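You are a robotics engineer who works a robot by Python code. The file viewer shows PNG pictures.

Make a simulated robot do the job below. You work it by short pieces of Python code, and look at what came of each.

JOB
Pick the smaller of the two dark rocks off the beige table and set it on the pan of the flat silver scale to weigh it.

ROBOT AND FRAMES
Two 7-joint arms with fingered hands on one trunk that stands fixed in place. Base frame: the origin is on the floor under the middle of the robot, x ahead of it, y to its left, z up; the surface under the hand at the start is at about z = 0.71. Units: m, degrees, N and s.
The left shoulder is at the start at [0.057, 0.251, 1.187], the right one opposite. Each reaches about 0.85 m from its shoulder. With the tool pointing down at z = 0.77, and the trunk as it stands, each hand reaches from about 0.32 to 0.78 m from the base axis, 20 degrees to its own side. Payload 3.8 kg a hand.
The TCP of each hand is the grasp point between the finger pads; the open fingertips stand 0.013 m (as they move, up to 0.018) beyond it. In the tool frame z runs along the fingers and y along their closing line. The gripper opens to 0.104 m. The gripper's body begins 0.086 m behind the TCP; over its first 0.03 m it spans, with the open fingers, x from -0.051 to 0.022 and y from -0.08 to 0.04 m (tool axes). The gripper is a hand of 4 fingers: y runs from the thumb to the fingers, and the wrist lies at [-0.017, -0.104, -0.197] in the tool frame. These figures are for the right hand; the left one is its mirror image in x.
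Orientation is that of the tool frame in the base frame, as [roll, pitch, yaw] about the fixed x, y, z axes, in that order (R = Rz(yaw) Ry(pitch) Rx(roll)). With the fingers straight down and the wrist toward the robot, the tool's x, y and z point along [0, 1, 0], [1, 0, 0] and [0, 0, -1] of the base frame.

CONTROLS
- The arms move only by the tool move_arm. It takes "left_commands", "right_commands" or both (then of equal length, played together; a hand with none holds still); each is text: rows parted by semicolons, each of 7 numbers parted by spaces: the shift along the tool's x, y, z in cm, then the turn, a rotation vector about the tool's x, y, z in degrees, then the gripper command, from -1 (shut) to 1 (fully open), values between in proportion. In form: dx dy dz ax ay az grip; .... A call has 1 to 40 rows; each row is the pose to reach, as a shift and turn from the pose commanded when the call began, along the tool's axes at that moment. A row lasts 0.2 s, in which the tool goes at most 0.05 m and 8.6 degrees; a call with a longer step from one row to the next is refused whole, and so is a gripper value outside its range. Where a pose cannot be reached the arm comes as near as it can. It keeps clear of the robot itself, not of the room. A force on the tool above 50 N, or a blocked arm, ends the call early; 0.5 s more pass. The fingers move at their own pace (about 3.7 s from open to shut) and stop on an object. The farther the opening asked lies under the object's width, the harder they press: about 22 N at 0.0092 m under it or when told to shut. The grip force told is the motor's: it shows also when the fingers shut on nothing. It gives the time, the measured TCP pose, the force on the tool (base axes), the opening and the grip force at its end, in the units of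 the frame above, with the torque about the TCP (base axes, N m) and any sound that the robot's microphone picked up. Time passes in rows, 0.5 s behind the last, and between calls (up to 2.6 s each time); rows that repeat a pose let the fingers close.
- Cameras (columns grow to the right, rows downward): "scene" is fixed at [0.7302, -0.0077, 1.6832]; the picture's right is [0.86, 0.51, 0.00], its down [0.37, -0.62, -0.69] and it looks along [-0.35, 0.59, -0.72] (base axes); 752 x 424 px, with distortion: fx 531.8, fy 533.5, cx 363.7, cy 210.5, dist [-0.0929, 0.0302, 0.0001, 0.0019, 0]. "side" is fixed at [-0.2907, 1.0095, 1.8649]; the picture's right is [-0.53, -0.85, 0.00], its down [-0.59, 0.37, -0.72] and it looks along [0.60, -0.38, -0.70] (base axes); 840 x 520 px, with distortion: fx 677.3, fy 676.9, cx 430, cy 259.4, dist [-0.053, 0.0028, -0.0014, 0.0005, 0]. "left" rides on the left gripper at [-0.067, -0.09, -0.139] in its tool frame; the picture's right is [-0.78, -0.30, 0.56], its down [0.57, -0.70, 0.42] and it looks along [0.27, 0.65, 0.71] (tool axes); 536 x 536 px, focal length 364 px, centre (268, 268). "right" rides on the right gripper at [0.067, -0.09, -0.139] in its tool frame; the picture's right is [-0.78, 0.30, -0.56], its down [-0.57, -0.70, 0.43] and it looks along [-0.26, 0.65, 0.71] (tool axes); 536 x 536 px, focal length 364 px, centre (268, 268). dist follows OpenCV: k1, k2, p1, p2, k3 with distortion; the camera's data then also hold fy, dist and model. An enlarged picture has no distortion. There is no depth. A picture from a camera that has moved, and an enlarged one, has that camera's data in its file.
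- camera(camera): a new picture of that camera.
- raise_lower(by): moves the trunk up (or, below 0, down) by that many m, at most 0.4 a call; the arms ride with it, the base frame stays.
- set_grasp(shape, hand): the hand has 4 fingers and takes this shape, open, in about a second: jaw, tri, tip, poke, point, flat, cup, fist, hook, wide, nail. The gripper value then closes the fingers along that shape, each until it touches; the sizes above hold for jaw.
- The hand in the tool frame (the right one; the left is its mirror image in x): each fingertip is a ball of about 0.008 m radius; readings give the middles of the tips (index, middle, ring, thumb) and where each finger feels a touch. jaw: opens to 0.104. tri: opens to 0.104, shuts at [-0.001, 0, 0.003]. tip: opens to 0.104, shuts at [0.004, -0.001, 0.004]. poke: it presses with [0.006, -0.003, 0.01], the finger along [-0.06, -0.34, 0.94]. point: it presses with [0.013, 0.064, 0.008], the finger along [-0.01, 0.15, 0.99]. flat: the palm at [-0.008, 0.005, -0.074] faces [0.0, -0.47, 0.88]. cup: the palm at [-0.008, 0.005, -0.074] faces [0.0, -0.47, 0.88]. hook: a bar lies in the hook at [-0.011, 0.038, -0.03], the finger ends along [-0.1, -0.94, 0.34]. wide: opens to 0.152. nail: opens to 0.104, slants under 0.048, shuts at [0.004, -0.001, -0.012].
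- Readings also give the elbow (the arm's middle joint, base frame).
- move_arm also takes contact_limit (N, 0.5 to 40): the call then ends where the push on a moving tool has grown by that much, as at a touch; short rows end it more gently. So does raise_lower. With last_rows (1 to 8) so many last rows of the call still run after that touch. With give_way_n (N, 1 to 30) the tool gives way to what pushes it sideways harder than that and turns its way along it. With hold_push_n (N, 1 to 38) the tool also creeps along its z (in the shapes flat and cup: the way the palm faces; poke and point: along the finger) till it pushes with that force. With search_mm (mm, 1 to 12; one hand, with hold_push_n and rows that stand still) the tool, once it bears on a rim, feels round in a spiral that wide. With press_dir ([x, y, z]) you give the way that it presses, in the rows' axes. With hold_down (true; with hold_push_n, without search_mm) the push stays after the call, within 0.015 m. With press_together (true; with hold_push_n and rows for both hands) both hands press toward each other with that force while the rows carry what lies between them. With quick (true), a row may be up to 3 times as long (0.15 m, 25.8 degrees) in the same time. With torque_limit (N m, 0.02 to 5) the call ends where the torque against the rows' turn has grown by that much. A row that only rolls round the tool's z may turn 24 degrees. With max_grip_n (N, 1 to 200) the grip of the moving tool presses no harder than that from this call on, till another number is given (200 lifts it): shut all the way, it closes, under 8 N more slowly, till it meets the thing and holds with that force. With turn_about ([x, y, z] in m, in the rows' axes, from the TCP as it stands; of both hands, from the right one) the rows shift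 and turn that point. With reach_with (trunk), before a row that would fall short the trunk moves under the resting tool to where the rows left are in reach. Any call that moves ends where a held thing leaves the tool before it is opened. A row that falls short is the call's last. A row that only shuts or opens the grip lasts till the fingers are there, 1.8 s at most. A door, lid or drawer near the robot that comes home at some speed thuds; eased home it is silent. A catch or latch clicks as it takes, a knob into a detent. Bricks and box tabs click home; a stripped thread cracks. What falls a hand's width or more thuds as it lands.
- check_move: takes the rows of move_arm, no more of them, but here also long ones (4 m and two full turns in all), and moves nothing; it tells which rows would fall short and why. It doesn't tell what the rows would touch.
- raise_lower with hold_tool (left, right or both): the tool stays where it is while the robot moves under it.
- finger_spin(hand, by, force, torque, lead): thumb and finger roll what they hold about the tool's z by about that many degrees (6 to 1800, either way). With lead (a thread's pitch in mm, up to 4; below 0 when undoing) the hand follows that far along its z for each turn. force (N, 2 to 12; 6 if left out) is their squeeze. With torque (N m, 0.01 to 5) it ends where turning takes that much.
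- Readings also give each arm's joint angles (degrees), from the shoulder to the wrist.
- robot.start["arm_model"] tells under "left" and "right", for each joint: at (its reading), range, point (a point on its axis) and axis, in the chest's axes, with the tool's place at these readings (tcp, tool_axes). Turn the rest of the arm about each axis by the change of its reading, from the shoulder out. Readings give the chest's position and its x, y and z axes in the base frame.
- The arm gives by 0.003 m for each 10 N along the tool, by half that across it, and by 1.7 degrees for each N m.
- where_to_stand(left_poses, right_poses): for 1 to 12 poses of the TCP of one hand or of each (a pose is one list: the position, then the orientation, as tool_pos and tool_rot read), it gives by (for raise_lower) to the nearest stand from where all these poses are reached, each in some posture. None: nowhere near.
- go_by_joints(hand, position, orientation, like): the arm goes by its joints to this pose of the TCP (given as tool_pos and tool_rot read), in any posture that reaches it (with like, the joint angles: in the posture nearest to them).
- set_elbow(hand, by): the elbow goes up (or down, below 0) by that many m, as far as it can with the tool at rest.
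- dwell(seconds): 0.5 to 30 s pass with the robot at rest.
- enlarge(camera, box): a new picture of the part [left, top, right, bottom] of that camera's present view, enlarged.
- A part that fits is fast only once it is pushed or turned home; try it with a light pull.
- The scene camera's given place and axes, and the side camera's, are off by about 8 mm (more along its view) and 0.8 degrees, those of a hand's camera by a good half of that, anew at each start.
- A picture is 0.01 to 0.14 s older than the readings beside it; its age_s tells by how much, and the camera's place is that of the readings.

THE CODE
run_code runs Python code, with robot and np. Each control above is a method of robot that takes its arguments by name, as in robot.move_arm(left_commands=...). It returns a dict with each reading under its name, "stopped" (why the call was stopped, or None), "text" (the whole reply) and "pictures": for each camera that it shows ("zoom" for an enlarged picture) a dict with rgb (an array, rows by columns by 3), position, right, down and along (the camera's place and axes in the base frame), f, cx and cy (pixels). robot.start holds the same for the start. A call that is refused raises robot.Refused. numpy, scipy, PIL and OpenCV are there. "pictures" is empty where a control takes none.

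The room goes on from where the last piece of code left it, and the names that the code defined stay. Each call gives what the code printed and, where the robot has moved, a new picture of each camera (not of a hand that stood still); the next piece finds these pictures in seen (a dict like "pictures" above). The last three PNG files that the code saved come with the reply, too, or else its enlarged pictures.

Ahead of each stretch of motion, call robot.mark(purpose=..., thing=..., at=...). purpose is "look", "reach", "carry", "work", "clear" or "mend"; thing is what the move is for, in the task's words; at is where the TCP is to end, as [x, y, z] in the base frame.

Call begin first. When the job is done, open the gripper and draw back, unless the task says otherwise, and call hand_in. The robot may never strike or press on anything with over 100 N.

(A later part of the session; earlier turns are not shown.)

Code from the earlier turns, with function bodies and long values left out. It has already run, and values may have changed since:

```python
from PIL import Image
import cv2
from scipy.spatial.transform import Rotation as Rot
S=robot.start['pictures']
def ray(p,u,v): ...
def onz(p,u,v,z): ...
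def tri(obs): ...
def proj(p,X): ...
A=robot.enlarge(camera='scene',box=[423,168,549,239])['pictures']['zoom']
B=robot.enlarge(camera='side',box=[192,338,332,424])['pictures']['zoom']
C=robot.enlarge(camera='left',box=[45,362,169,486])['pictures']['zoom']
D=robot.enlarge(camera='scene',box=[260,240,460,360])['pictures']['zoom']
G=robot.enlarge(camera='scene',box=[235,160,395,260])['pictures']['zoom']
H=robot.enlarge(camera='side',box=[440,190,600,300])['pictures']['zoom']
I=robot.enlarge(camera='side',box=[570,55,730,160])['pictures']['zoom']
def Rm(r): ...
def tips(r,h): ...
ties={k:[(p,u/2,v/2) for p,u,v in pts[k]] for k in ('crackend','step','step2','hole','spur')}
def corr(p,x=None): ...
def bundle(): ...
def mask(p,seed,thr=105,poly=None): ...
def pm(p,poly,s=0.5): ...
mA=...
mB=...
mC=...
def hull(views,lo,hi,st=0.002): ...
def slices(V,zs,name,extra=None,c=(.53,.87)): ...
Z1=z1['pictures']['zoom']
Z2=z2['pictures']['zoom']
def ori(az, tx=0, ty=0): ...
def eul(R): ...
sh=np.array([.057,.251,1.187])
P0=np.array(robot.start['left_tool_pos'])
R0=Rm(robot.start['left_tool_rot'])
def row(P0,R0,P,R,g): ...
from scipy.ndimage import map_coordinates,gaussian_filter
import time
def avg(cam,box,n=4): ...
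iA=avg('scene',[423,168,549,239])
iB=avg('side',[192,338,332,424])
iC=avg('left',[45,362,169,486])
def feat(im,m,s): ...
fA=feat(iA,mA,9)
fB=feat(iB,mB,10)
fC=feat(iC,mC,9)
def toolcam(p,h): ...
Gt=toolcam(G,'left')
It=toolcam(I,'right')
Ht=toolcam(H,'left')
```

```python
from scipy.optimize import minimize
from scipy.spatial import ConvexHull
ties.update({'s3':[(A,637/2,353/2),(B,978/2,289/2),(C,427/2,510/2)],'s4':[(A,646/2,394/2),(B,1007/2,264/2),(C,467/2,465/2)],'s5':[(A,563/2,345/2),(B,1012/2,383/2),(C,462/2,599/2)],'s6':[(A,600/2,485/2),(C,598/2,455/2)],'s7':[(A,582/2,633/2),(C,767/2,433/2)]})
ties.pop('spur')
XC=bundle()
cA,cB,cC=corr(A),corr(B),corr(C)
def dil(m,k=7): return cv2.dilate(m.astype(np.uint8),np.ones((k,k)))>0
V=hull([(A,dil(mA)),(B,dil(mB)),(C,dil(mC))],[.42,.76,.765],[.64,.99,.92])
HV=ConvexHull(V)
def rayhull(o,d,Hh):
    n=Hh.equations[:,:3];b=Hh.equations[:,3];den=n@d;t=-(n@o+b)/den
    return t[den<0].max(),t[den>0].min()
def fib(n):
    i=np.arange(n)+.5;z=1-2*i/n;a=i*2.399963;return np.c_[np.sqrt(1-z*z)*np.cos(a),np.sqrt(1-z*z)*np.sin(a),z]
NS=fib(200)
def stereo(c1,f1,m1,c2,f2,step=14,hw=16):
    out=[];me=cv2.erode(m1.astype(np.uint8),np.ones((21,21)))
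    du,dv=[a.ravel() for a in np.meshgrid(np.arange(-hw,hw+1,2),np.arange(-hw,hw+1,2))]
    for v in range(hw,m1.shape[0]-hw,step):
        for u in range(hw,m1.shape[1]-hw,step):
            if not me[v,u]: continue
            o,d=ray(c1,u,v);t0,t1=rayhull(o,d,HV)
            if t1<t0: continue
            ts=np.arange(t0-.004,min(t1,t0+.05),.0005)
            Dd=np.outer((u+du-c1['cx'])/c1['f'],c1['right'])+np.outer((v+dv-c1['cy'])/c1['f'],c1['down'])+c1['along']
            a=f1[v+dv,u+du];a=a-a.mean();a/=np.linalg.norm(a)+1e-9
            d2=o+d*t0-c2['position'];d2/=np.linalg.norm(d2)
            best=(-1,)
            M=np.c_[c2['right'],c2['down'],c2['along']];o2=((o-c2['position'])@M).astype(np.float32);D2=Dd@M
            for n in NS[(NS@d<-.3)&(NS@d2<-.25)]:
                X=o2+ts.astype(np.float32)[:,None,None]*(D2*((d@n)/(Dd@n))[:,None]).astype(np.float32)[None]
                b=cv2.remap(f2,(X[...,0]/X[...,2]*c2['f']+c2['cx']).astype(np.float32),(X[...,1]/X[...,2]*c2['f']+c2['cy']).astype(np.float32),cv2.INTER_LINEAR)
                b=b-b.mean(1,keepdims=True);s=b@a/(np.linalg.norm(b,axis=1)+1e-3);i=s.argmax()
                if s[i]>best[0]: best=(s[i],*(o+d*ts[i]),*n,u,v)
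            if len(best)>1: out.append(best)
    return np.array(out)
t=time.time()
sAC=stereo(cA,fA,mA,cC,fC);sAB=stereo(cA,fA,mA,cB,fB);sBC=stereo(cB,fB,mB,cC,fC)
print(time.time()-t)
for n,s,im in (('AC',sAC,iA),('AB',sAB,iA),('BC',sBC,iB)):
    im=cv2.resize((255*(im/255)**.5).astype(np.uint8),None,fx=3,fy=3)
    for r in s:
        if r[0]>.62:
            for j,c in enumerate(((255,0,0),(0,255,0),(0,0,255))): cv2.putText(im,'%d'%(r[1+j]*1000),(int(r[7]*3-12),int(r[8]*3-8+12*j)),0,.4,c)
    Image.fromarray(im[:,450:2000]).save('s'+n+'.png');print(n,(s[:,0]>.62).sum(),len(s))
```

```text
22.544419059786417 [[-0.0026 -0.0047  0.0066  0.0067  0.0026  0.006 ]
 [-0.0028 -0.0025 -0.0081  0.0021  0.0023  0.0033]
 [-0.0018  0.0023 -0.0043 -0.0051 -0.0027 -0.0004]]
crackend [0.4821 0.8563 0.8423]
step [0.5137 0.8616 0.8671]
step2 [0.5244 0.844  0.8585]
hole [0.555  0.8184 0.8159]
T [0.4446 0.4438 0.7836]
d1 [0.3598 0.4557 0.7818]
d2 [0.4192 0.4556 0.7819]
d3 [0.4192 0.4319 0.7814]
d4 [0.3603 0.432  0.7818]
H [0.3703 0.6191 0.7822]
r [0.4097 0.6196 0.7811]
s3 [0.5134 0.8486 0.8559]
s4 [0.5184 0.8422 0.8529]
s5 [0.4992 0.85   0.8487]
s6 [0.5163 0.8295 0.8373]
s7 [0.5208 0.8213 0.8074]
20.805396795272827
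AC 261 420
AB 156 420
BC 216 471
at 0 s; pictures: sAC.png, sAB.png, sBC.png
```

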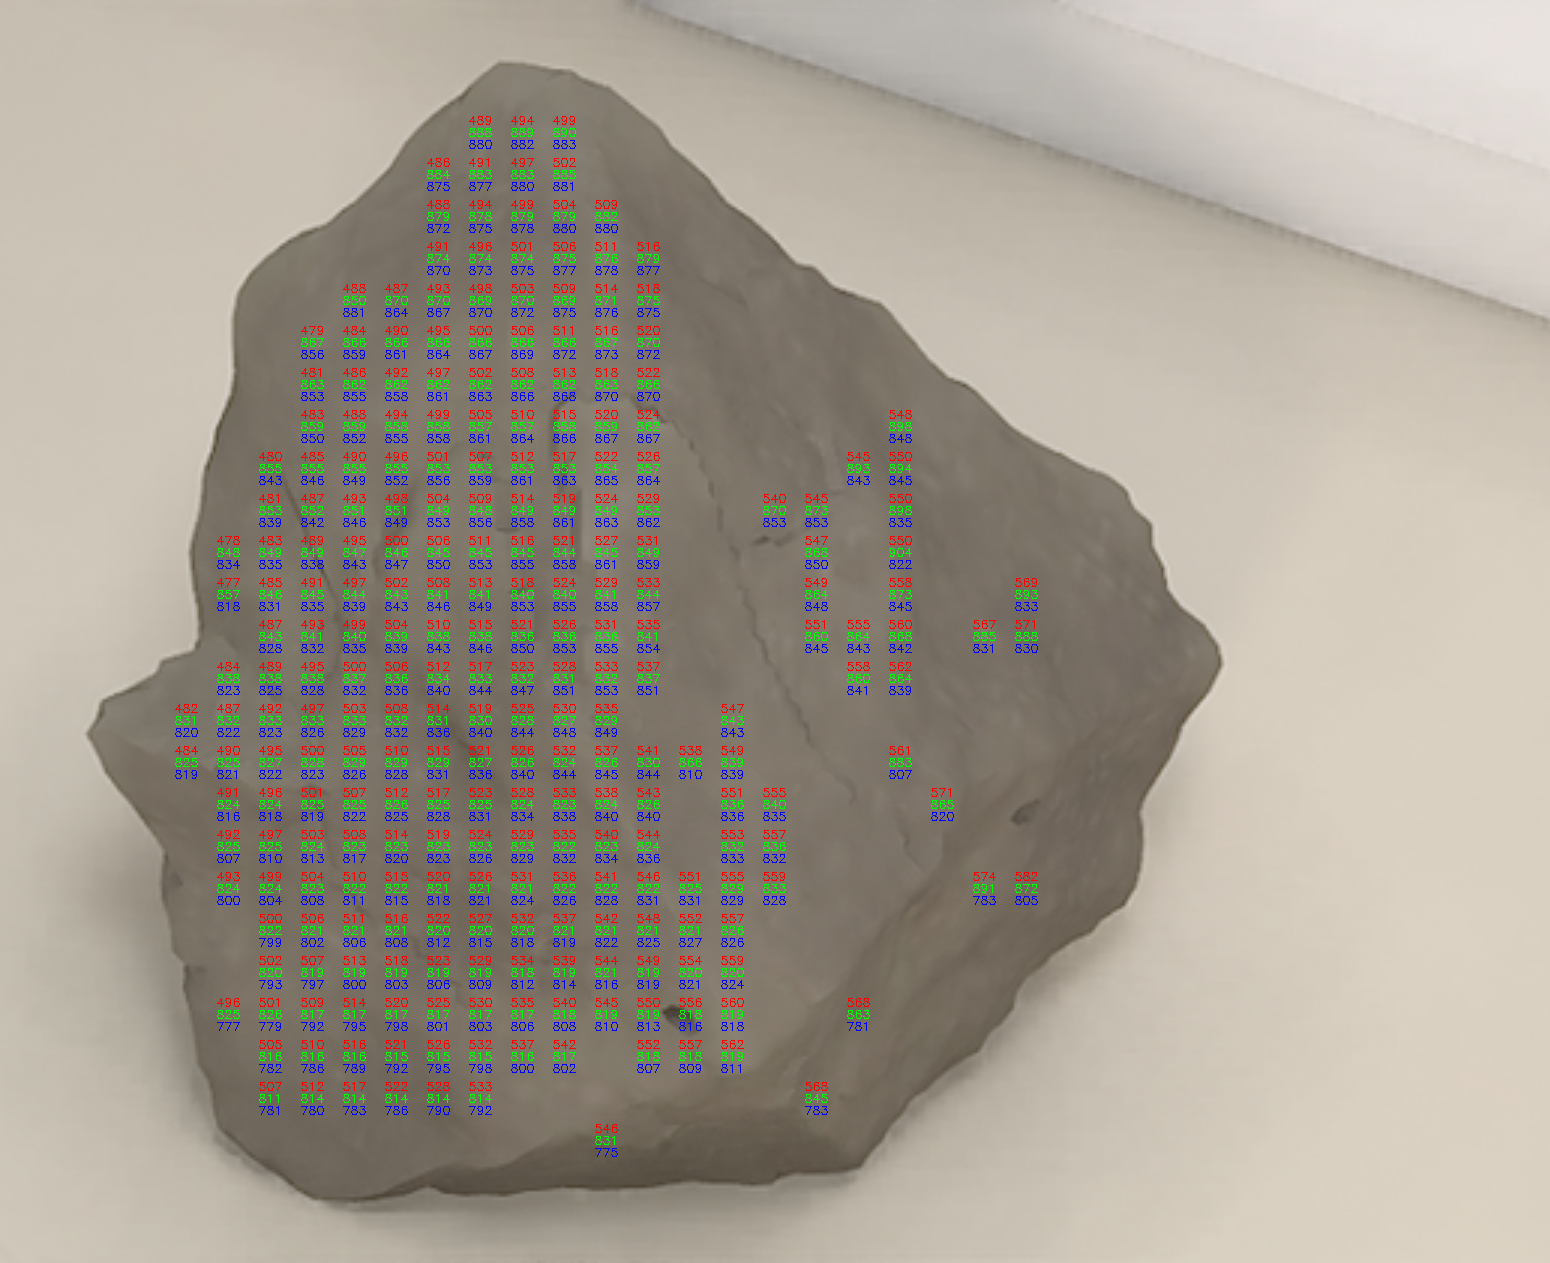

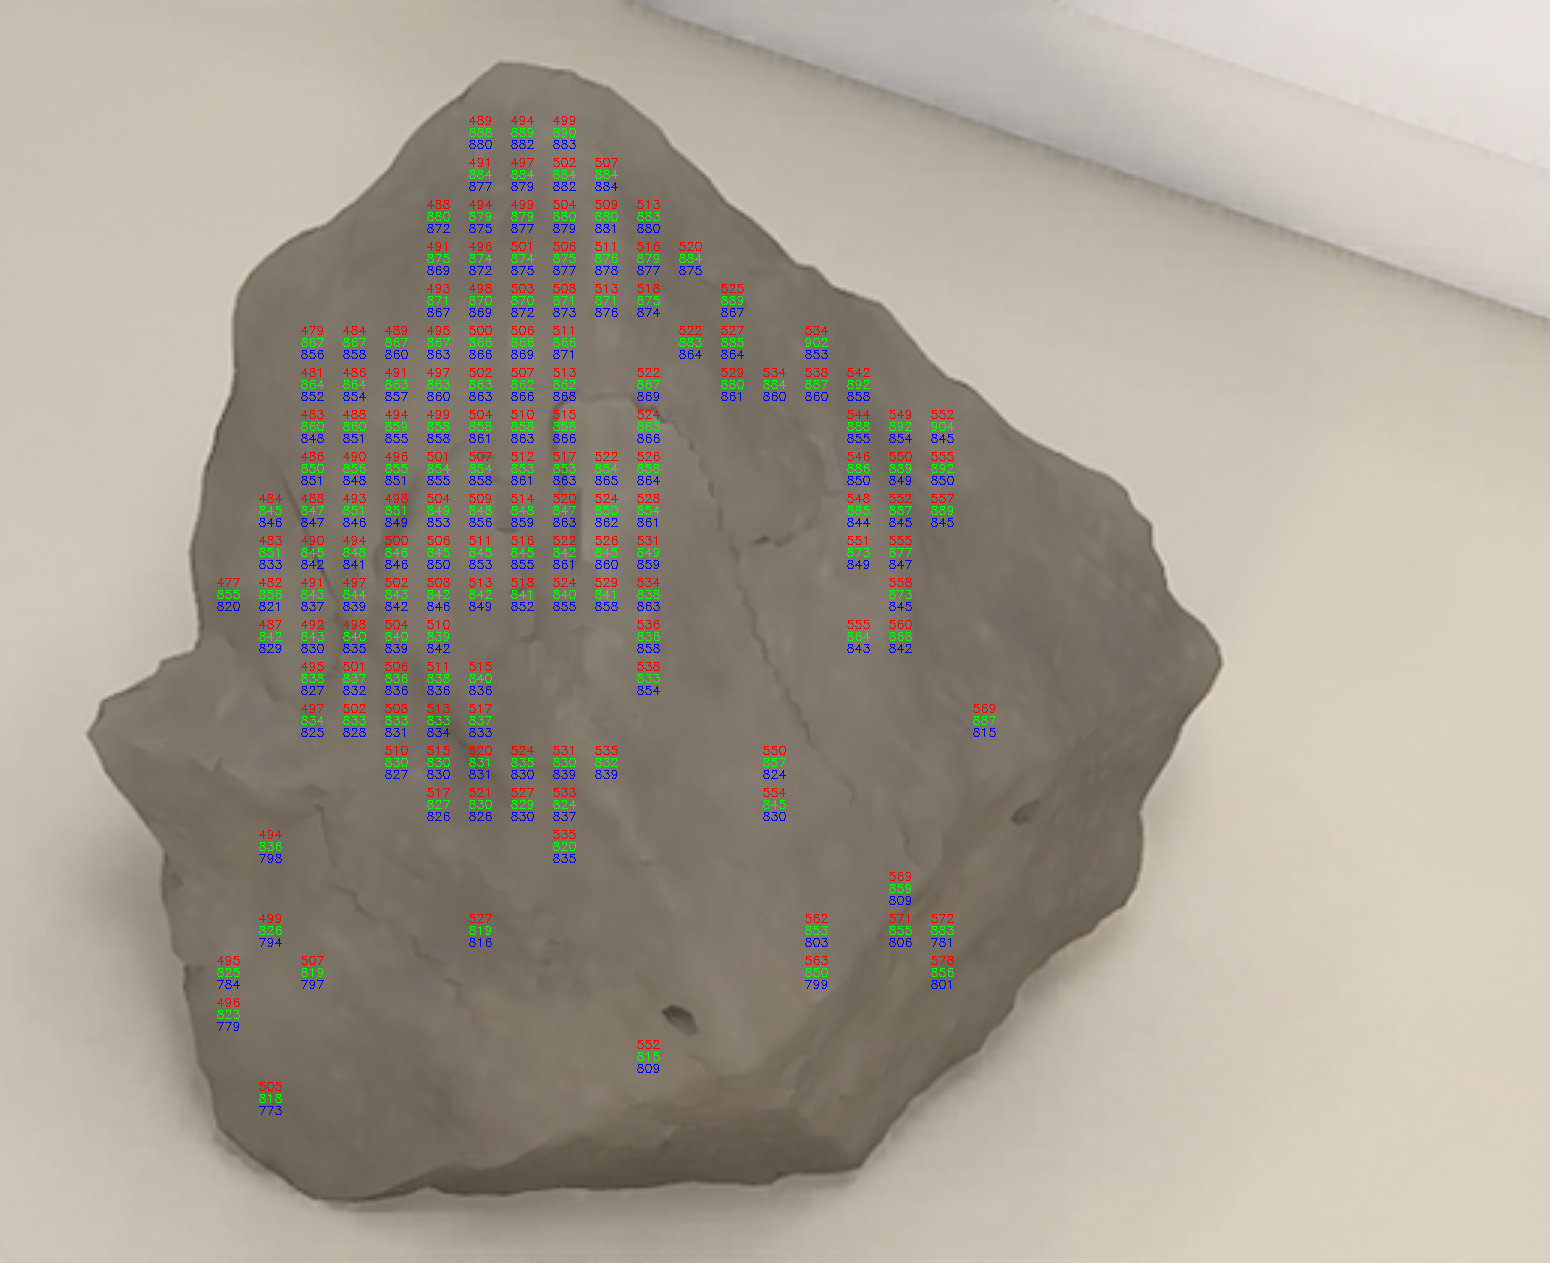

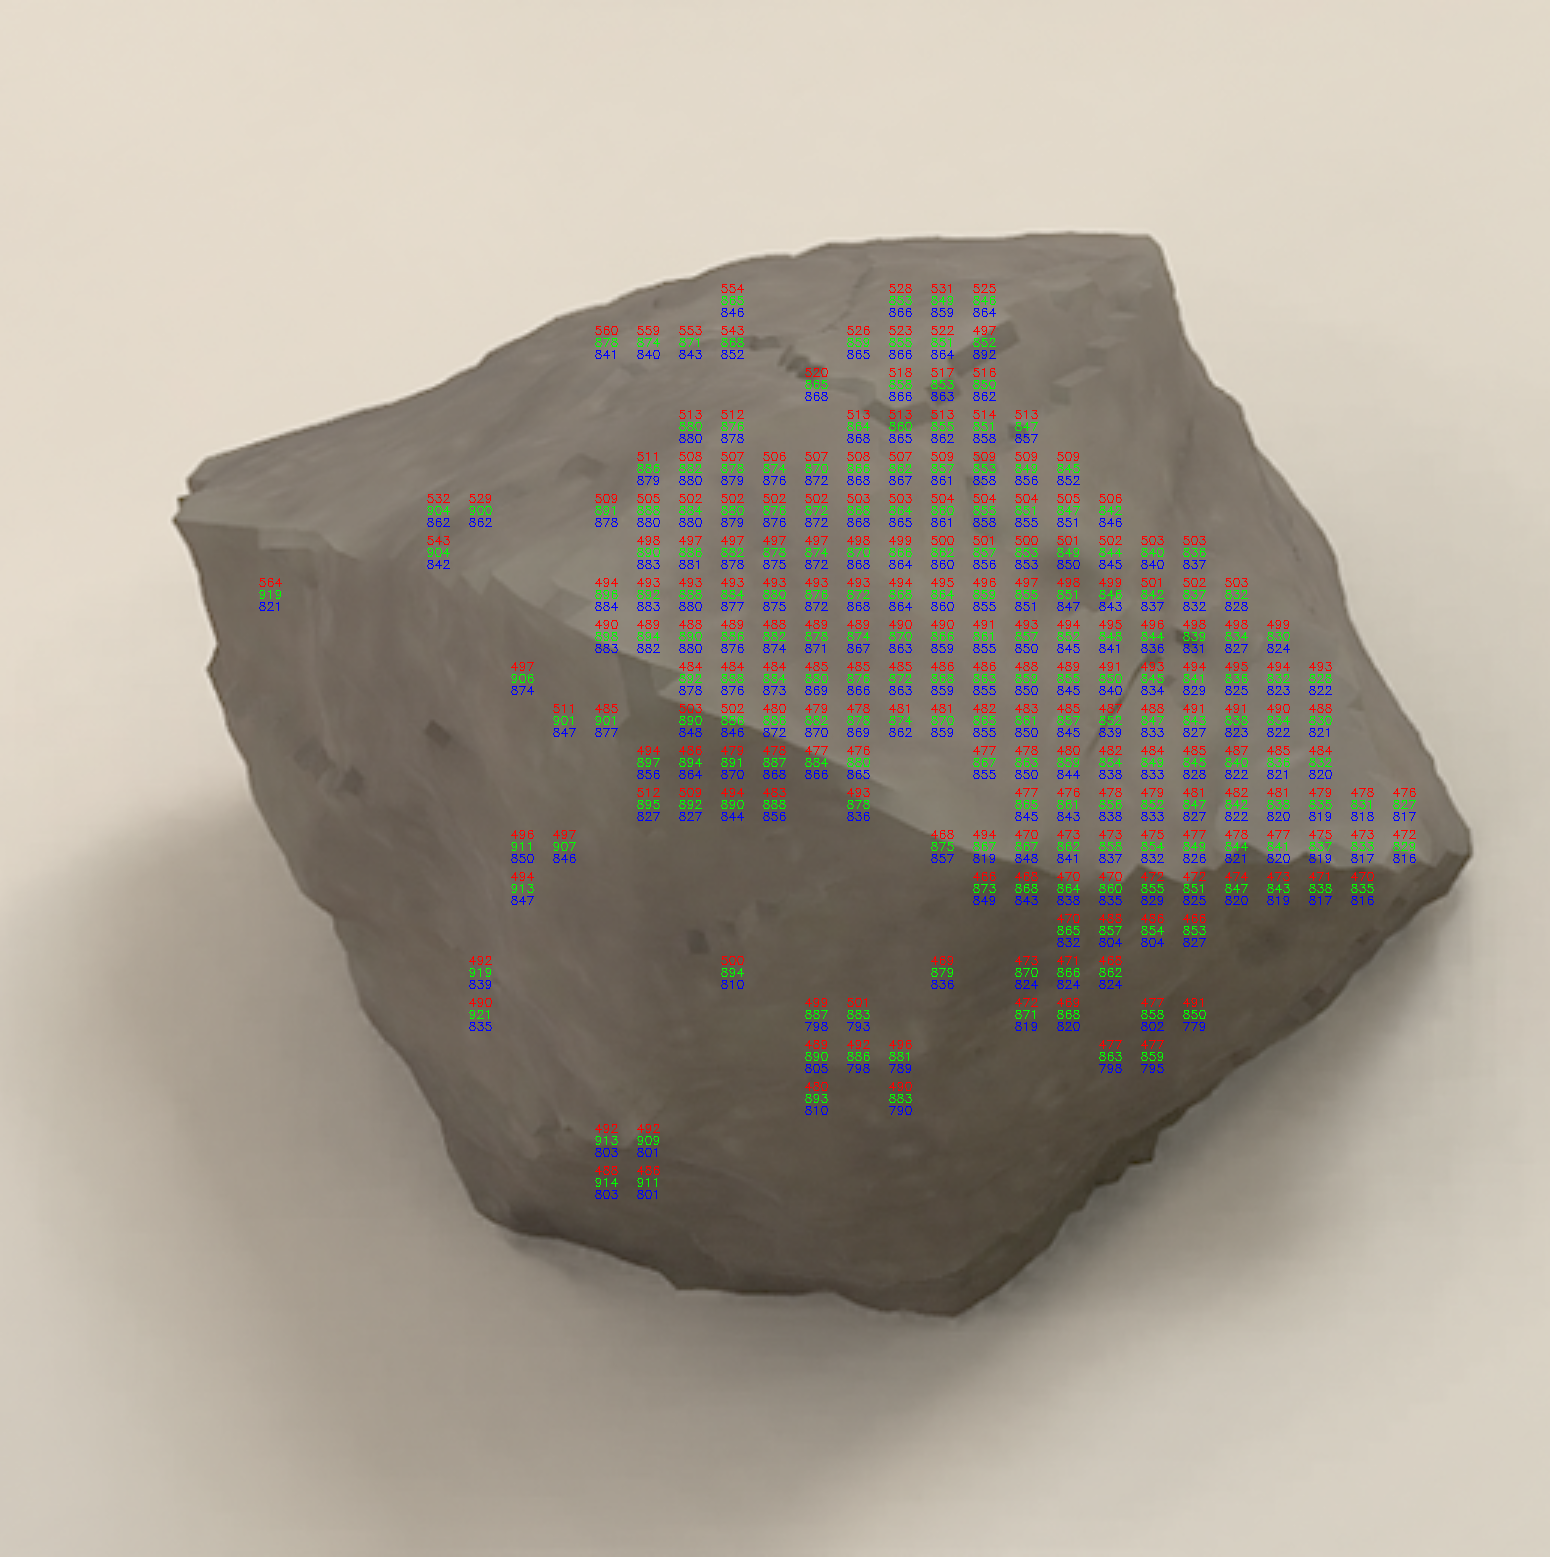

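```python
from scipy.optimize import linprog
KP=np.array([[487,898,882],[499,897,882],[509,882,880],[520,870,872],[529,853,862],[533,835,853],[546,826,838],[564,819,813],[560,820,824],[533,824,838],
[533,814,792],[514,812,767],[507,814,778],[470,826,816],[467,872,854],[477,884,868],[470,858,830],[532,905,860],[550,911,846],[572,924,828],[590,922,808],
[560,868,842],[571,888,830],[578,865,816],[583,892,815],[575,840,780],[586,912,772],[580,890,770],[565,855,765],[521,924,765],[499,910,765],[480,886,765],[488,859,765],[503,922,792],[560,925,785],[530,922,800],[474,883,805],[545,828,768]])/1000
def setmodel(KP):
    global HK,SP,SN,COM,TREE
    from scipy.spatial import cKDTree
    HK=ConvexHull(KP);SP=[];SN=[];c=KP.mean(0);vs=[];cs=[]
    for s,e in zip(HK.simplices,HK.equations):
        a,b,d=KP[s];n=int(max(np.linalg.norm(a-b),np.linalg.norm(a-d),np.linalg.norm(d-b))/.0012)+1
        for i in range(n+1):
            j=np.arange(n+1-i)[:,None];SP.append(a+(b-a)*i/n+(d-a)*j/n)
        vs.append(abs(np.linalg.det([a-c,b-c,d-c]))/6);cs.append((a+b+d+c)/4)
    SP=np.vstack(SP);SP=SP[np.unique(np.round(SP/.0008),axis=0,return_index=True)[1]];TREE=cKDTree(SP);COM=np.average(cs,0,vs);print(HK.volume,COM,len(SP))
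    global SD,LO
    LO=np.array([.39,.74,.72]);g=np.stack(np.meshgrid(*[LO[i]+.002*np.arange(130) for i in range(3)],indexing='ij'),-1).reshape(-1,3)
    pl=np.concatenate([(x@HK.equations[:,:3].T+HK.equations[:,3]).max(1) for x in np.array_split(g,20)])
    k=(pl>0)&(pl<.02);pl[k]=TREE.query(g[k])[0];SD=pl.reshape(130,130,130)
setmodel(KP)
def sd(X): return map_coordinates(SD,((X.reshape(-1,3)-LO)/.002).T,order=1,mode='nearest').reshape(X.shape[:-1])
FING={'i':([[-.012,.0306,-.078],[-.012,.045,-.0325],[-.012,.054,-.0095],[-.012,.0588,.0036]],[.01,.01,.009,.008],1),
'm':([[.011,.033,-.078],[.011,.06,-.037],[.0105,.064,-.011],[.0102,.0591,.0036]],[.01,.01,.009,.008],1),
'r':([[.0343,.0287,-.08],[.036,.055,-.043],[.036,.062,-.015],[.035,.06,.001]],[.01,.01,.009,.008],1),
't':([[-.0103,-.028,-.094],[-.005,-.042,-.049],[-.002,-.053,-.0175],[0,-.06,.001]],[.015,.012,.01,.0085],-1)}
ANG=np.radians(np.arange(-18,25,.5))
FS={}
for k,(J,r,s) in FING.items():
    J=np.array(J);t=np.r_[np.linspace(0,1,8)[:-1],np.linspace(1,2,7)[:-1],np.linspace(2,3,6)]
    Pp=np.c_[[np.interp(t,range(4),J[:,i]) for i in range(3)]].T
    FS[k]=(np.array([J[0]+(Pp-J[0])@Rot.from_euler('x',s*a).as_matrix().T for a in ANG]),np.interp(t,range(4),r),J[0],s)
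PALM=np.array([[x,.005+.88*t,-.074+.47*t] for x in np.linspace(-.022,.045,8) for t in np.linspace(-.06,.02,9)])
def grasp(P,R,mu=.8,info=False):
    pc=sd(P+PALM@R.T).min()
    if pc<.002 and not info: return 0
    cs=[]
    for k,(Q,r,K,s) in FS.items():
        W=P+Q@R.T;d=sd(W)-r;dm=d.min(1)
        if dm[0]<.001 and not info: return 0
        if (dm<0).any():
            i=np.argmax(dm<0);j=d[i].argmin();X=W[i,j]
            if (W[:i+1,:,2]-r).min()<.768 and not info: return 0
            n=sd(X+np.eye(3)*.001)-sd(X-np.eye(3)*.001);n/=np.linalg.norm(n)
            cs.append((k,X-n*r[j],n,P+R@K,s*R[:,0],j,np.degrees(ANG[i]),dm[0]))
    if info:
        print('palm',round(pc,4))
        for c in cs: print(c[0],c[1],c[2],'seg',c[5],'ang %.1f clear %.3f'%c[6:8])
    if len(cs)<2 or cs[-1][0]!='t': return 0
    cols=[];tq=[];own=[]
    for k,X,n,K,ax,*_ in cs:
        a=np.cross(n,[.3,.2,1]);a/=np.linalg.norm(a);b=np.cross(n,a);th=np.arange(8)*np.pi/4
        f=np.vstack([-n+mu*(np.outer(np.cos(th),a)+np.outer(np.sin(th),b)),-n,-n]);m=np.cross(X-COM,f);m[8]+=.003*n;m[9]-=.003*n
        cols.append(np.c_[f,m*20]);tq.append(np.cross(X-K,f)@ax/(.095 if k=='t' else .082));own+=[k]*10
    Aeq=np.vstack(cols+[[0,0,-1,0,0,0]]).T;tq=np.r_[np.concatenate(tq),0];own=np.array(own+['w'])
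    Au=[tq*(own=='t'),tq*(own!='t')]+[tq*(own==k) for k in 'imr']+[1.*(own=='t'),1.*np.isin(own,list('imr'))]
    s=linprog(-1.*(own=='w'),Au,[22,22,11,11,11,24,24],Aeq,np.zeros(6))
    return -s.fun if s.success else 0
rng=np.random.default_rng(0)
def wrist(P,R): return P+R@[.017,-.104,-.197]
res=[];t=time.time()
while time.time()-t<45:
    o=(rng.uniform(-50,170),rng.uniform(-10,60),rng.uniform(-70,70));R=ori(*o)
    P=COM+R@[rng.uniform(-.025,.015),rng.uniform(-.008,.008),rng.uniform(-.04,.015)]
    w=wrist(P,R)
    if np.linalg.norm(w-[.117,.251,.937])>.61 or w[2]<.85: continue
    q=grasp(P,R)
    if q>0: res.append((q,*o,*P))
res=np.array(sorted(res,reverse=True));print(len(res));print(res[:40])
```

```text
0.000794815666666667 [0.5262 0.8724 0.8094] 61299
6849
[[ 23.2281  38.7328  17.514   41.3024   0.5334   0.8713   0.7963]
 [ 21.3163 108.2406  -9.6406 -66.0328   0.529    0.8828   0.8186]
 [ 20.5476  47.1251  15.8872  43.5752   0.5276   0.8737   0.7975]
 [ 19.9248 101.6558   5.0278 -67.656    0.5202   0.8633   0.8296]
 [ 19.9047  91.9385   2.511  -38.2157   0.5174   0.8706   0.8355]
 [ 19.5505  46.4676  15.0832  46.5175   0.5333   0.865    0.7938]
 [ 19.4666  93.8666  -7.9037 -64.6553   0.5274   0.8714   0.8193]
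 [ 18.9728 111.2091  32.1003 -51.6805   0.5299   0.8617   0.8336]
 [ 18.8808  64.4327  39.41   -24.0341   0.5096   0.8642   0.831 ]
 [ 18.7437  97.5672  -2.8712 -50.4826   0.5154   0.869    0.8319]
 [ 18.702   69.481   12.6067  -4.8445   0.5293   0.8713   0.819 ]
 [ 18.6192  41.864    5.2244  36.9873   0.5374   0.8661   0.7964]
 [ 18.5874  40.585   10.9444  30.7962   0.5323   0.8674   0.7992]
 [ 18.4797  35.884   42.831  -18.8264   0.5102   0.8692   0.8293]
 [ 18.4692  95.2092  -1.4577 -27.7805   0.5174   0.8776   0.8271]
 [ 18.4345 107.9328  19.4658 -62.658    0.5195   0.8761   0.8136]
 [ 18.3957  62.9971  41.8488 -27.2391   0.5106   0.864    0.8301]
 [ 18.3366  99.1856   1.6893 -52.7564   0.5153   0.8737   0.8384]
 [ 18.2778  99.2559  -6.8367 -46.7184   0.5199   0.8716   0.8301]
 [ 18.2578  97.6161   5.2626 -57.7156   0.5287   0.8791   0.8241]
 [ 18.2106  53.3193  32.5587 -12.505    0.5071   0.8739   0.8265]
 [ 18.2103 104.1209  -0.7265 -68.9565   0.5236   0.8641   0.8158]
 [ 18.1705  89.1552  10.4964 -17.0186   0.5246   0.8749   0.8218]
 [ 18.149   67.4326   9.3441 -12.1026   0.5349   0.8631   0.8315]
 [ 18.0551  92.1215   3.5834 -29.0111   0.5204   0.8676   0.8379]
 [ 18.0029 106.1658  11.7573 -64.4646   0.525    0.8725   0.8279]
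 [ 17.9521 109.3855  -0.2016 -65.8716   0.5189   0.8692   0.8372]
 [ 17.9456 -29.5236  12.0516  58.1168   0.5176   0.8589   0.7947]
 [ 17.8698  71.1748  14.9844 -28.1114   0.5345   0.8659   0.838 ]
 [ 17.8391 102.5477   0.9645 -57.1833   0.5226   0.8734   0.8355]
 [ 17.8249 118.3773  -2.4547 -68.6666   0.5227   0.8788   0.8275]
 [ 17.7571  86.0092  19.2631 -52.0862   0.5256   0.869    0.8362]
 [ 17.6838 112.1182   3.4995 -67.8058   0.522    0.8709   0.8131]
 [ 17.6737 109.874   -7.1864 -68.4996   0.5294   0.8814   0.8193]
 [ 17.6352 102.0154   3.9113 -64.8427   0.5149   0.8718   0.8379]
 [ 17.6281 -39.5416  10.4503  61.9397   0.5198   0.8574   0.7968]
 [ 17.6193  62.6135  42.8266 -44.8664   0.5031   0.8504   0.8324]
 [ 17.6     52.0548  33.7717 -32.4062   0.5108   0.8651   0.8345]
 [ 17.5995 -30.4349  -2.5301  62.0952   0.5148   0.8598   0.7931]
 [ 17.5686 100.9086   8.8827 -61.8829   0.5304   0.8773   0.8344]]
at 0 s; pictures: none, as the robot has not moved
```

```python
PERT=np.vstack([np.zeros(3),np.eye(3)*.004,-np.eye(3)*.004])
def rob(v,mu=.8):
    R=ori(*v[:3]);q=[grasp(v[3:]+e,R,mu) for e in PERT];return np.mean(q),np.min(q)
out=[]
for r in res[:250]:
    out.append((*rob(r[1:]),grasp(r[4:],ori(*r[1:4]),.5),grasp(r[4:],ori(*r[1:4]),1.2),*r[1:],np.linalg.norm(wrist(r[4:],ori(*r[1:4]))-[.09,.251,.987])))
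out=np.array(sorted(out,reverse=True));np.set_printoptions(linewidth=160);print(out[:25])
for o,P in (((90,5,-30),[.522,.87,.83]),((88,10,-25),[.523,.87,.828]),((88,10,-18),[.523,.87,.825]),((92,5,-40),[.521,.87,.83]),((85,15,-30),[.523,.87,.83])):
    print(o,P,grasp(np.array(P),ori(*o),info=True),rob(np.r_[o,P]),rob(np.r_[o,P],.5),wrist(np.array(P),ori(*o)))
    print(robot.check_move(left_commands=row(P0,R0,[.5,.8,.95],ori(*o),1)+';'+row(P0,R0,P,ori(*o),1))['text'])
print('yellow',tri([(corr(S['scene']),243,195),(corr(S['side']),532,487)]))
print('table edge',onz(corr(S['scene']),60,215,.765),onz(corr(S['scene']),420,422,.765),onz(corr(S['side']),413,228,.765))
print('white table',[onz(corr(S['side']),u,v,.71) for u,v in ((620,340),(585,307),(490,217),(556,148),(672,172))])
```

```text
[[ 18.5078  16.4693   6.5921  29.7398 101.6558   5.0278 -67.656    0.5202   0.8633   0.8296   0.5493]
 [ 18.1707  13.8252   6.8851  32.1685  91.9385   2.511  -38.2157   0.5174   0.8706   0.8355   0.5854]
 [ 17.6917  15.1049   6.5615  29.9572  92.1215   3.5834 -29.0111   0.5204   0.8676   0.8379   0.5948]
 [ 17.5572  13.7004   5.3475  32.342  102.5477   0.9645 -57.1833   0.5226   0.8734   0.8355   0.5627]
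 [ 17.1727  11.938    3.1257  28.1782 -29.5236  12.0516  58.1168   0.5176   0.8589   0.7947   0.5921]
 [ 17.1347  15.96    10.5761  27.5723 -39.5416  10.4503  61.9397   0.5198   0.8574   0.7968   0.6106]
 [ 16.9331  11.8239   8.6419  24.2431  58.0702  34.0766  -6.6034   0.5068   0.8632   0.8232   0.5489]
 [ 16.8928  13.5854   6.5101  31.3703  97.5672  -2.8712 -50.4826   0.5154   0.869    0.8319   0.5722]
 [ 16.6895  15.2731   0.1337  29.6411 110.1744   3.9055 -66.1364   0.5179   0.8707   0.8336   0.5468]
 [ 16.5718  14.3289   3.5957  32.5326  67.4326   9.3441 -12.1026   0.5349   0.8631   0.8315   0.6143]
 [ 16.4911  14.6691   5.1485  29.7789 -30.2938  14.1444  64.975    0.5186   0.8559   0.7976   0.5827]
 [ 16.4529  14.0089   4.1365  30.5387  71.1748  14.9844 -28.1114   0.5345   0.8659   0.838    0.5935]
 [ 16.2967  13.3005   5.8617  27.6971 -38.6524  11.4098  52.4346   0.5127   0.8585   0.7989   0.6235]
 [ 16.2544  13.995    5.015   28.7066 106.0046   3.3066 -58.818    0.5153   0.8741   0.8374   0.5535]
 [ 16.2157  12.873    3.8241  29.9245 109.3855  -0.2016 -65.8716   0.5189   0.8692   0.8372   0.5474]
 [ 16.1873  15.0534   4.4858  31.4681 110.7023  -1.0462 -62.0293   0.5235   0.8768   0.8305   0.5589]
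 [ 16.1136  15.6076   7.6587  26.4068 -37.6758  14.4632  61.759    0.5071   0.8579   0.8018   0.6036]
 [ 16.1107  12.8421   5.969   31.8037 118.3773  -2.4547 -68.6666   0.5227   0.8788   0.8275   0.5563]
 [ 16.0874  10.2444   4.5676  30.371   98.5052   2.8614 -37.3557   0.5151   0.8718   0.8368   0.5808]
 [ 16.0321  13.8624   6.3463  28.8263 102.0154   3.9113 -64.8427   0.5149   0.8718   0.8379   0.5525]
 [ 15.9844  11.9885   4.2711  28.1837 106.7932   3.6742 -67.4689   0.5177   0.8655   0.8179   0.5476]
 [ 15.9507  15.1474  -0.      26.1372 -48.1426  20.9379  69.9683   0.5089   0.8538   0.8156   0.6254]
 [ 15.644   10.3072   5.0786  30.4668 101.8628   0.5491 -56.2184   0.5225   0.8711   0.8235   0.5638]
 [ 15.5683  11.1438   2.9697  28.8133  94.8758   9.1928 -15.3134   0.5192   0.8749   0.8348   0.6126]
 [ 15.5576  14.5395   6.2312  27.572   82.3771  13.4054 -25.6906   0.5257   0.8726   0.8309   0.5886]]
palm 0.0082
i [0.5084 0.9008 0.8744] [0.0819 0.8401 0.5362] seg 5 ang -4.5 clear 0.005
m [0.5169 0.9163 0.8231] [-0.1451  0.9594  0.242 ] seg 18 ang 4.0 clear 0.006
r [0.4996 0.916  0.8128] [-0.7213  0.6903  0.0565] seg 18 ang 7.0 clear 0.017
t [0.5192 0.8242 0.8321] [-0.1066 -0.9695  0.2208] seg 15 ang 1.0 clear 0.027
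(90, 5, -30) [0.522, 0.87, 0.83] 20.195761676596575 (np.float64(17.184309022001106), np.float64(8.337460801059292)) (np.float64(5.178168565620238), np.float64(-0.0)) [0.4088 0.7523 0.9824]
left hand would fall short: row 2 (row 2: the arm is stretched; short by 0.025 m and 0.0 degrees; the last pose is in reach with the trunk moved by -0.05 m; with reach_with the robot looks for a place from which the rows are in reach)
left fingertips at the last pose, as now bent (base frame): [[0.533, 0.928, 0.841], [0.514, 0.93, 0.829], [0.491, 0.93, 0.82], [0.522, 0.809, 0.826]]
palm 0.0096
i [0.5197 0.9046 0.8665] [0.1221 0.8114 0.5715] seg 7 ang -6.0 clear 0.007
m [0.487  0.8979 0.8819] [-0.1208  0.4812  0.8682] seg 2 ang -5.5 clear 0.003
r [0.4988 0.9151 0.8166] [-0.4799  0.865   0.1467] seg 18 ang 8.0 clear 0.013
t [0.5169 0.8246 0.8323] [-0.1363 -0.9456  0.2954] seg 13 ang 0.0 clear 0.024
(88, 10, -25) [0.523, 0.87, 0.828] 12.626124793056926 (np.float64(9.982931980409754), np.float64(0.0)) (np.float64(0.8128559978895604), np.float64(0.0)) [0.4198 0.7413 0.9787]
left hand would fall short: row 2 (row 2: the arm is stretched; short by 0.023 m and 0.0 degrees; the last pose is in reach with the trunk moved by -0.05 m; with reach_with the robot looks for a place from which the rows are in reach)
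left fingertips at the last pose, as now bent (base frame): [[0.536, 0.926, 0.843], [0.516, 0.93, 0.833], [0.493, 0.932, 0.826], [0.52, 0.81, 0.819]]
palm 0.0091
i [0.5234 0.906  0.8638] [0.1747 0.7642 0.6209] seg 7 ang -7.5 clear 0.007
m [0.4943 0.8977 0.8813] [0.0679 0.8452 0.5301] seg 3 ang -2.5 clear 0.004
r [0.4985 0.915  0.8177] [-0.7     0.7112  0.0642] seg 18 ang 8.5 clear 0.009
t [0.5186 0.8247 0.8307] [-0.1056 -0.9718  0.2108] seg 13 ang 0.0 clear 0.023
(88, 10, -18) [0.523, 0.87, 0.825] 17.561844712140083 (np.float64(13.584397345160221), np.float64(0.0)) (np.float64(0.6638545308720909), np.float64(0.0)) [0.4413 0.7387 0.9863]
left hand would fall short: row 2 (row 2: the arm is stretched; short by 0.035 m and 0.0 degrees; the last pose is in reach with the trunk moved by -0.2 m; with reach_with the robot looks for a place from which the rows are in reach)
left fingertips at the last pose, as now bent (base frame): [[0.536, 0.927, 0.839], [0.515, 0.93, 0.831], [0.491, 0.931, 0.827], [0.52, 0.81, 0.816]]
palm 0.008
i [0.4892 0.8978 0.8818] [0.0653 0.8034 0.5918] seg 3 ang -15.5 clear 0.001
m [0.5158 0.9162 0.8223] [-0.1428  0.9621  0.2324] seg 18 ang 4.0 clear 0.011
r [0.5001 0.9174 0.8088] [-0.681   0.7287  0.0727] seg 18 ang 5.5 clear 0.022
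t [0.5172 0.8246 0.8325] [-0.1759 -0.8875  0.426 ] seg 14 ang 1.0 clear 0.026
(92, 5, -40) [0.521, 0.87, 0.83] 14.471846195661577 (np.float64(5.845322665553192), np.float64(0.0)) (np.float64(2.393946924735817), np.float64(0.0)) [0.3855 0.7494 0.9604]
left hand would fall short: row 2 (row 2: the arm is stretched; short by 0.013 m and 0.0 degrees; the last pose is in reach with the trunk moved by -0.15 m; with reach_with the robot looks for a place from which the rows are in reach)
left fingertips at the last pose, as now bent (base frame): [[0.529, 0.928, 0.843], [0.512, 0.93, 0.828], [0.491, 0.93, 0.815], [0.523, 0.809, 0.826]]
palm 0.011
i [0.5161 0.9032 0.8692] [0.3632 0.5354 0.7625] seg 7 ang -5.0 clear 0.006
m [0.487  0.8979 0.882 ] [-0.138   0.7702  0.6227] seg 3 ang -5.5 clear 0.004
r [0.5009 0.9148 0.819 ] [-0.1459  0.962   0.2308] seg 18 ang 9.5 clear 0.015
t [0.5191 0.8199 0.8119] [-0.1046 -0.972   0.2106] seg 18 ang -0.5 clear 0.022
(85, 15, -30) [0.523, 0.87, 0.83] 9.417346619954182 (np.float64(8.714808175716238), np.float64(0.0)) (np.float64(1.2380031452860052), np.float64(0.0)) [0.3978 0.738  0.9597]
left hand would fall short: row 2 (row 2: the arm is stretched; short by 0.01 m and 0.0 degrees; the last pose is in reach with the trunk moved by -0.15 m; with reach_with the robot looks for a place from which the rows are in reach)
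left fingertips at the last pose, as now bent (base frame): [[0.539, 0.924, 0.851], [0.52, 0.93, 0.84], [0.497, 0.934, 0.831], [0.518, 0.812, 0.816]]
yellow (array([0.0571, 0.5953, 0.8527]), [np.float64(0.0012570991948540836), np.float64(0.0012570991948539628)])
table edge [-0.3665  0.3721  0.765 ] [0.6175 0.369  0.765 ] [0.7829 0.3788 0.765 ]
white table [array([0.2747, 0.1573, 0.71  ]), array([0.3901, 0.1569, 0.71  ]), array([0.7645, 0.1538, 0.71  ]), array([ 0.9131, -0.1975,  0.71  ]), array([ 0.6441, -0.4022,  0.71  ])]
at 0 s; pictures: scene, side
```

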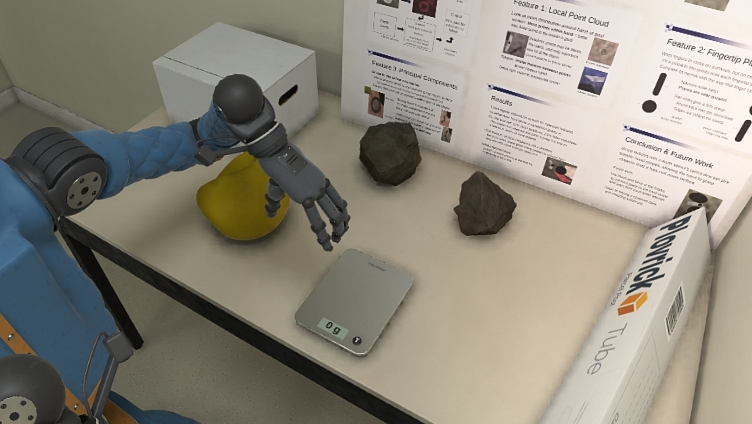

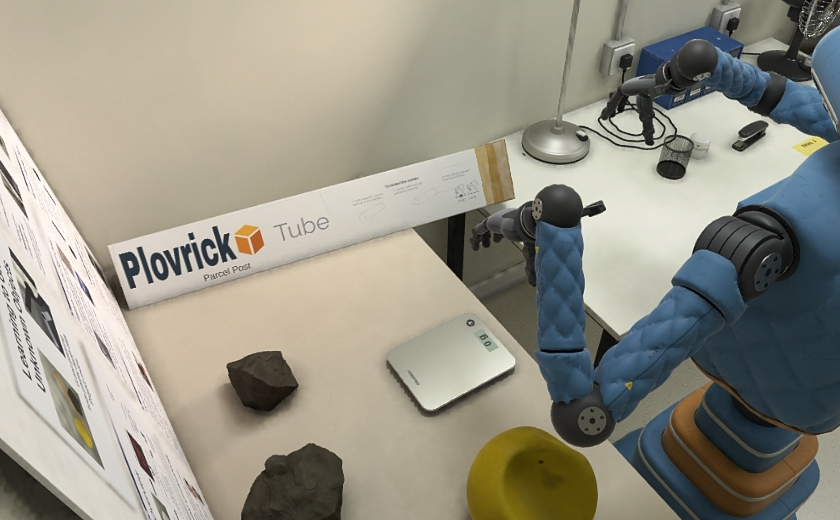

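```python
for b in ((720,760),(655,768),(740,735),(910,700)):print(b,tri([(cB,b[0]/2,b[1]/2),(cC,475/2,857/2)]))
# top edge of back face: A outline vs B crease
eB=np.array([(417,346),(470,355),(520,366),(580,380),(630,392),(670,412),(715,435)]);eB=np.c_[np.interp(np.linspace(0,6,200),range(7),eB[:,0]),np.interp(np.linspace(0,6,200),range(7),eB[:,1])]
for a in [(682,47),(708,60),(770,120),(832,175),(887,202),(933,251),(980,287),(1048,324)]:
    r=[tri([(cA,a[0]/2,a[1]/2),(cB,b[0]/2,b[1]/2)]) for b in eB];i=np.argmin([x[1][0] for x in r]);print(a,eB[i],r[i][0],round(r[i][1][0],4))
KP2=np.vstack([KP,[[.490,.911,.803]]]);KP2=KP2[~np.all(KP2==[.503,.922,.792],1)]
setmodel(KP2)
def obj(v):
    R=ori(*v[:3]);w=wrist(v[3:],R);pen=max(0,np.linalg.norm(w-[.09,.251,.987])-.60)*500+max(0,.88-w[2])*300
    q=np.array([grasp(v[3:]+e,R,.8) for e in PERT]);return .7*q.mean()+.3*q.min()-pen
best=[]
for v in ([92,0,-35,.521,.87,.836],[58,34,-7,.507,.863,.823],[40,12,38,.533,.868,.797],[100,0,-60,.521,.868,.83],[10,30,0,.51,.865,.815]):
    v=np.array(v,float);f=obj(v);t=time.time()
    while time.time()-t<10:
        u=v+rng.normal(size=6)*[4,3,4,.003,.003,.003]*rng.choice([.4,1]);g=obj(u)
        if g>f:v,f=u,g
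    best.append(v);print(f,v,rob(v),rob(v,.5),rob(v,1.2),wrist(v[3:],ori(*v[:3])));grasp(v[3:],ori(*v[:3]),info=True)
```

```text
(720, 760) (array([0.4871, 0.9108, 0.8034]), [np.float64(0.003636844977052303), np.float64(0.0036368449770524448)])
(655, 768) (array([0.4925, 0.9195, 0.7984]), [np.float64(0.005643453744401219), np.float64(0.005643453744401355)])
(740, 735) (array([0.486 , 0.9068, 0.807 ]), [np.float64(0.004554391058494648), np.float64(0.004554391058494736)])
(910, 700) (array([0.4726, 0.8835, 0.8213]), [np.float64(0.0003096100343500437), np.float64(0.00030961003435016105)])
(682, 47) [665.3769 409.6884] [0.4963 0.902  0.8835] 0.0
(708, 60) [646.0804 400.0402] [0.5014 0.9036 0.8813] 0.0
(770, 120) [613.9196 388.1407] [0.515  0.9057 0.8703] 0.0
(832, 175) [577.2864 379.3668] [0.5283 0.9088 0.8597] 0.0001
(887, 202) [532.0603 368.8141] [0.5388 0.9134 0.8538] 0.0001
(933, 251) [508.9447 363.5678] [0.5494 0.9151 0.8444] 0.0
(980, 287) [478.794  356.9347] [0.5593 0.918  0.8371] 0.0001
(1048, 324) [423.392  347.0854] [0.5727 0.924  0.8287] 0.0
0.0007918260000000002 [0.5261 0.8721 0.8095] 62146
19.59628337589898 [ 95.0946  13.0572 -46.1479   0.5281   0.876    0.8425] (np.float64(19.738569576585103), np.float64(19.264282240964693)) (np.float64(7.7234440429332425), np.float64(4.700638595180554)) (np.float64(31.81263381430537), np.float64(30.969701760483936)) [0.3863 0.7335 0.94  ]
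palm 0.0134
i [0.499  0.897  0.8819] [0.2553 0.5421 0.8006] seg 5 ang 4.0 clear 0.010
m [0.5235 0.9127 0.8387] [-0.1714  0.9661  0.1929] seg 18 ang 11.0 clear 0.011
r [0.5062 0.9123 0.8217] [-0.2495  0.957   0.1482] seg 18 ang 13.5 clear 0.021
t [0.5271 0.8248 0.8353] [-0.1133 -0.9622  0.2477] seg 15 ang -2.5 clear 0.021
17.169698946385164 [61.0416 35.5921 -7.7206  0.5091  0.861   0.8223] (np.float64(17.652901173466685), np.float64(16.04222708319496)) (np.float64(1.2738003233057285), np.float64(-0.0)) (np.float64(24.923418366776293), np.float64(21.132182092977267)) [0.3759 0.7098 0.9186]
palm 0.0254
i [0.5191 0.8748 0.8725] [0.6022 0.0141 0.7982] seg 7 ang -6.5 clear 0.008
m [0.5273 0.9091 0.8579] [0.0691 0.8517 0.5194] seg 18 ang -7.5 clear 0.010
r [0.487  0.8978 0.8819] [-0.0412  0.8043  0.5929] seg 8 ang -7.0 clear 0.008
t [0.4864 0.8213 0.7986] [-0.4505 -0.8762 -0.1713] seg 15 ang -2.5 clear 0.020
9.647834489582962 [38.441  15.8231 36.2316  0.5349  0.8691  0.7968] (np.float64(12.25581449298811), np.float64(3.5625478149709497)) (np.float64(0.8801878452912787), np.float64(-0.0)) (np.float64(28.31850604343242), np.float64(13.3716721754453)) [0.4843 0.6978 0.931 ]
palm 0.0141
i [0.585  0.9004 0.8109] [ 0.9726 -0.1778  0.1499] seg 16 ang -7.0 clear 0.013
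m [0.579  0.917  0.8197] [0.7459 0.0187 0.6658] seg 18 ang -11.0 clear 0.010
r [0.5646 0.9212 0.8334] [0.1776 0.7645 0.6197] seg 18 ang -7.0 clear 0.014
t [0.49   0.8199 0.7955] [-0.2216 -0.9708  0.0919] seg 13 ang -14.0 clear 0.005
18.045859428126295 [107.5044  -2.9127 -55.9244   0.522    0.8752   0.8246] (np.float64(18.660628629615076), np.float64(16.611397957985815)) (np.float64(6.997497276677474), np.float64(5.054883187571771)) (np.float64(32.72712696171843), np.float64(30.484538252500258)) [0.3871 0.7289 0.926 ]
palm 0.0069
i [0.4882 0.9025 0.8531] [-0.4773  0.8697  0.1255] seg 6 ang -2.0 clear 0.010
m [0.5083 0.9148 0.8091] [-0.2505  0.9567  0.1484] seg 18 ang 6.0 clear 0.018
r [0.4952 0.9117 0.7922] [-0.5283  0.8349 -0.1544] seg 18 ang 5.5 clear 0.026
t [0.5293 0.8244 0.8356] [-0.1075 -0.9678  0.2276] seg 14 ang -4.0 clear 0.018
11.246889939298491 [ 1.886  29.8087 22.0184  0.501   0.8662  0.8202] (np.float64(11.358138091449122), np.float64(10.987310917613684)) (np.float64(0.0), np.float64(-0.0)) (np.float64(15.927889701672772), np.float64(15.169604684668263)) [0.3188 0.802  0.9325]
palm 0.0222
i [0.53   0.8475 0.8589] [ 0.4911 -0.2986  0.8183] seg 8 ang -6.5 clear 0.010
m [0.5507 0.8775 0.8481] [0.6086 0.0661 0.7907] seg 18 ang -4.0 clear 0.020
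r [0.5405 0.9    0.8537] [0.6085 0.0661 0.7908] seg 18 ang 0.5 clear 0.018
t [0.4752 0.8667 0.7963] [-0.9884  0.0376 -0.1473] seg 18 ang 10.5 clear 0.021
at 0 s; pictures: none, as the robot has not moved
```

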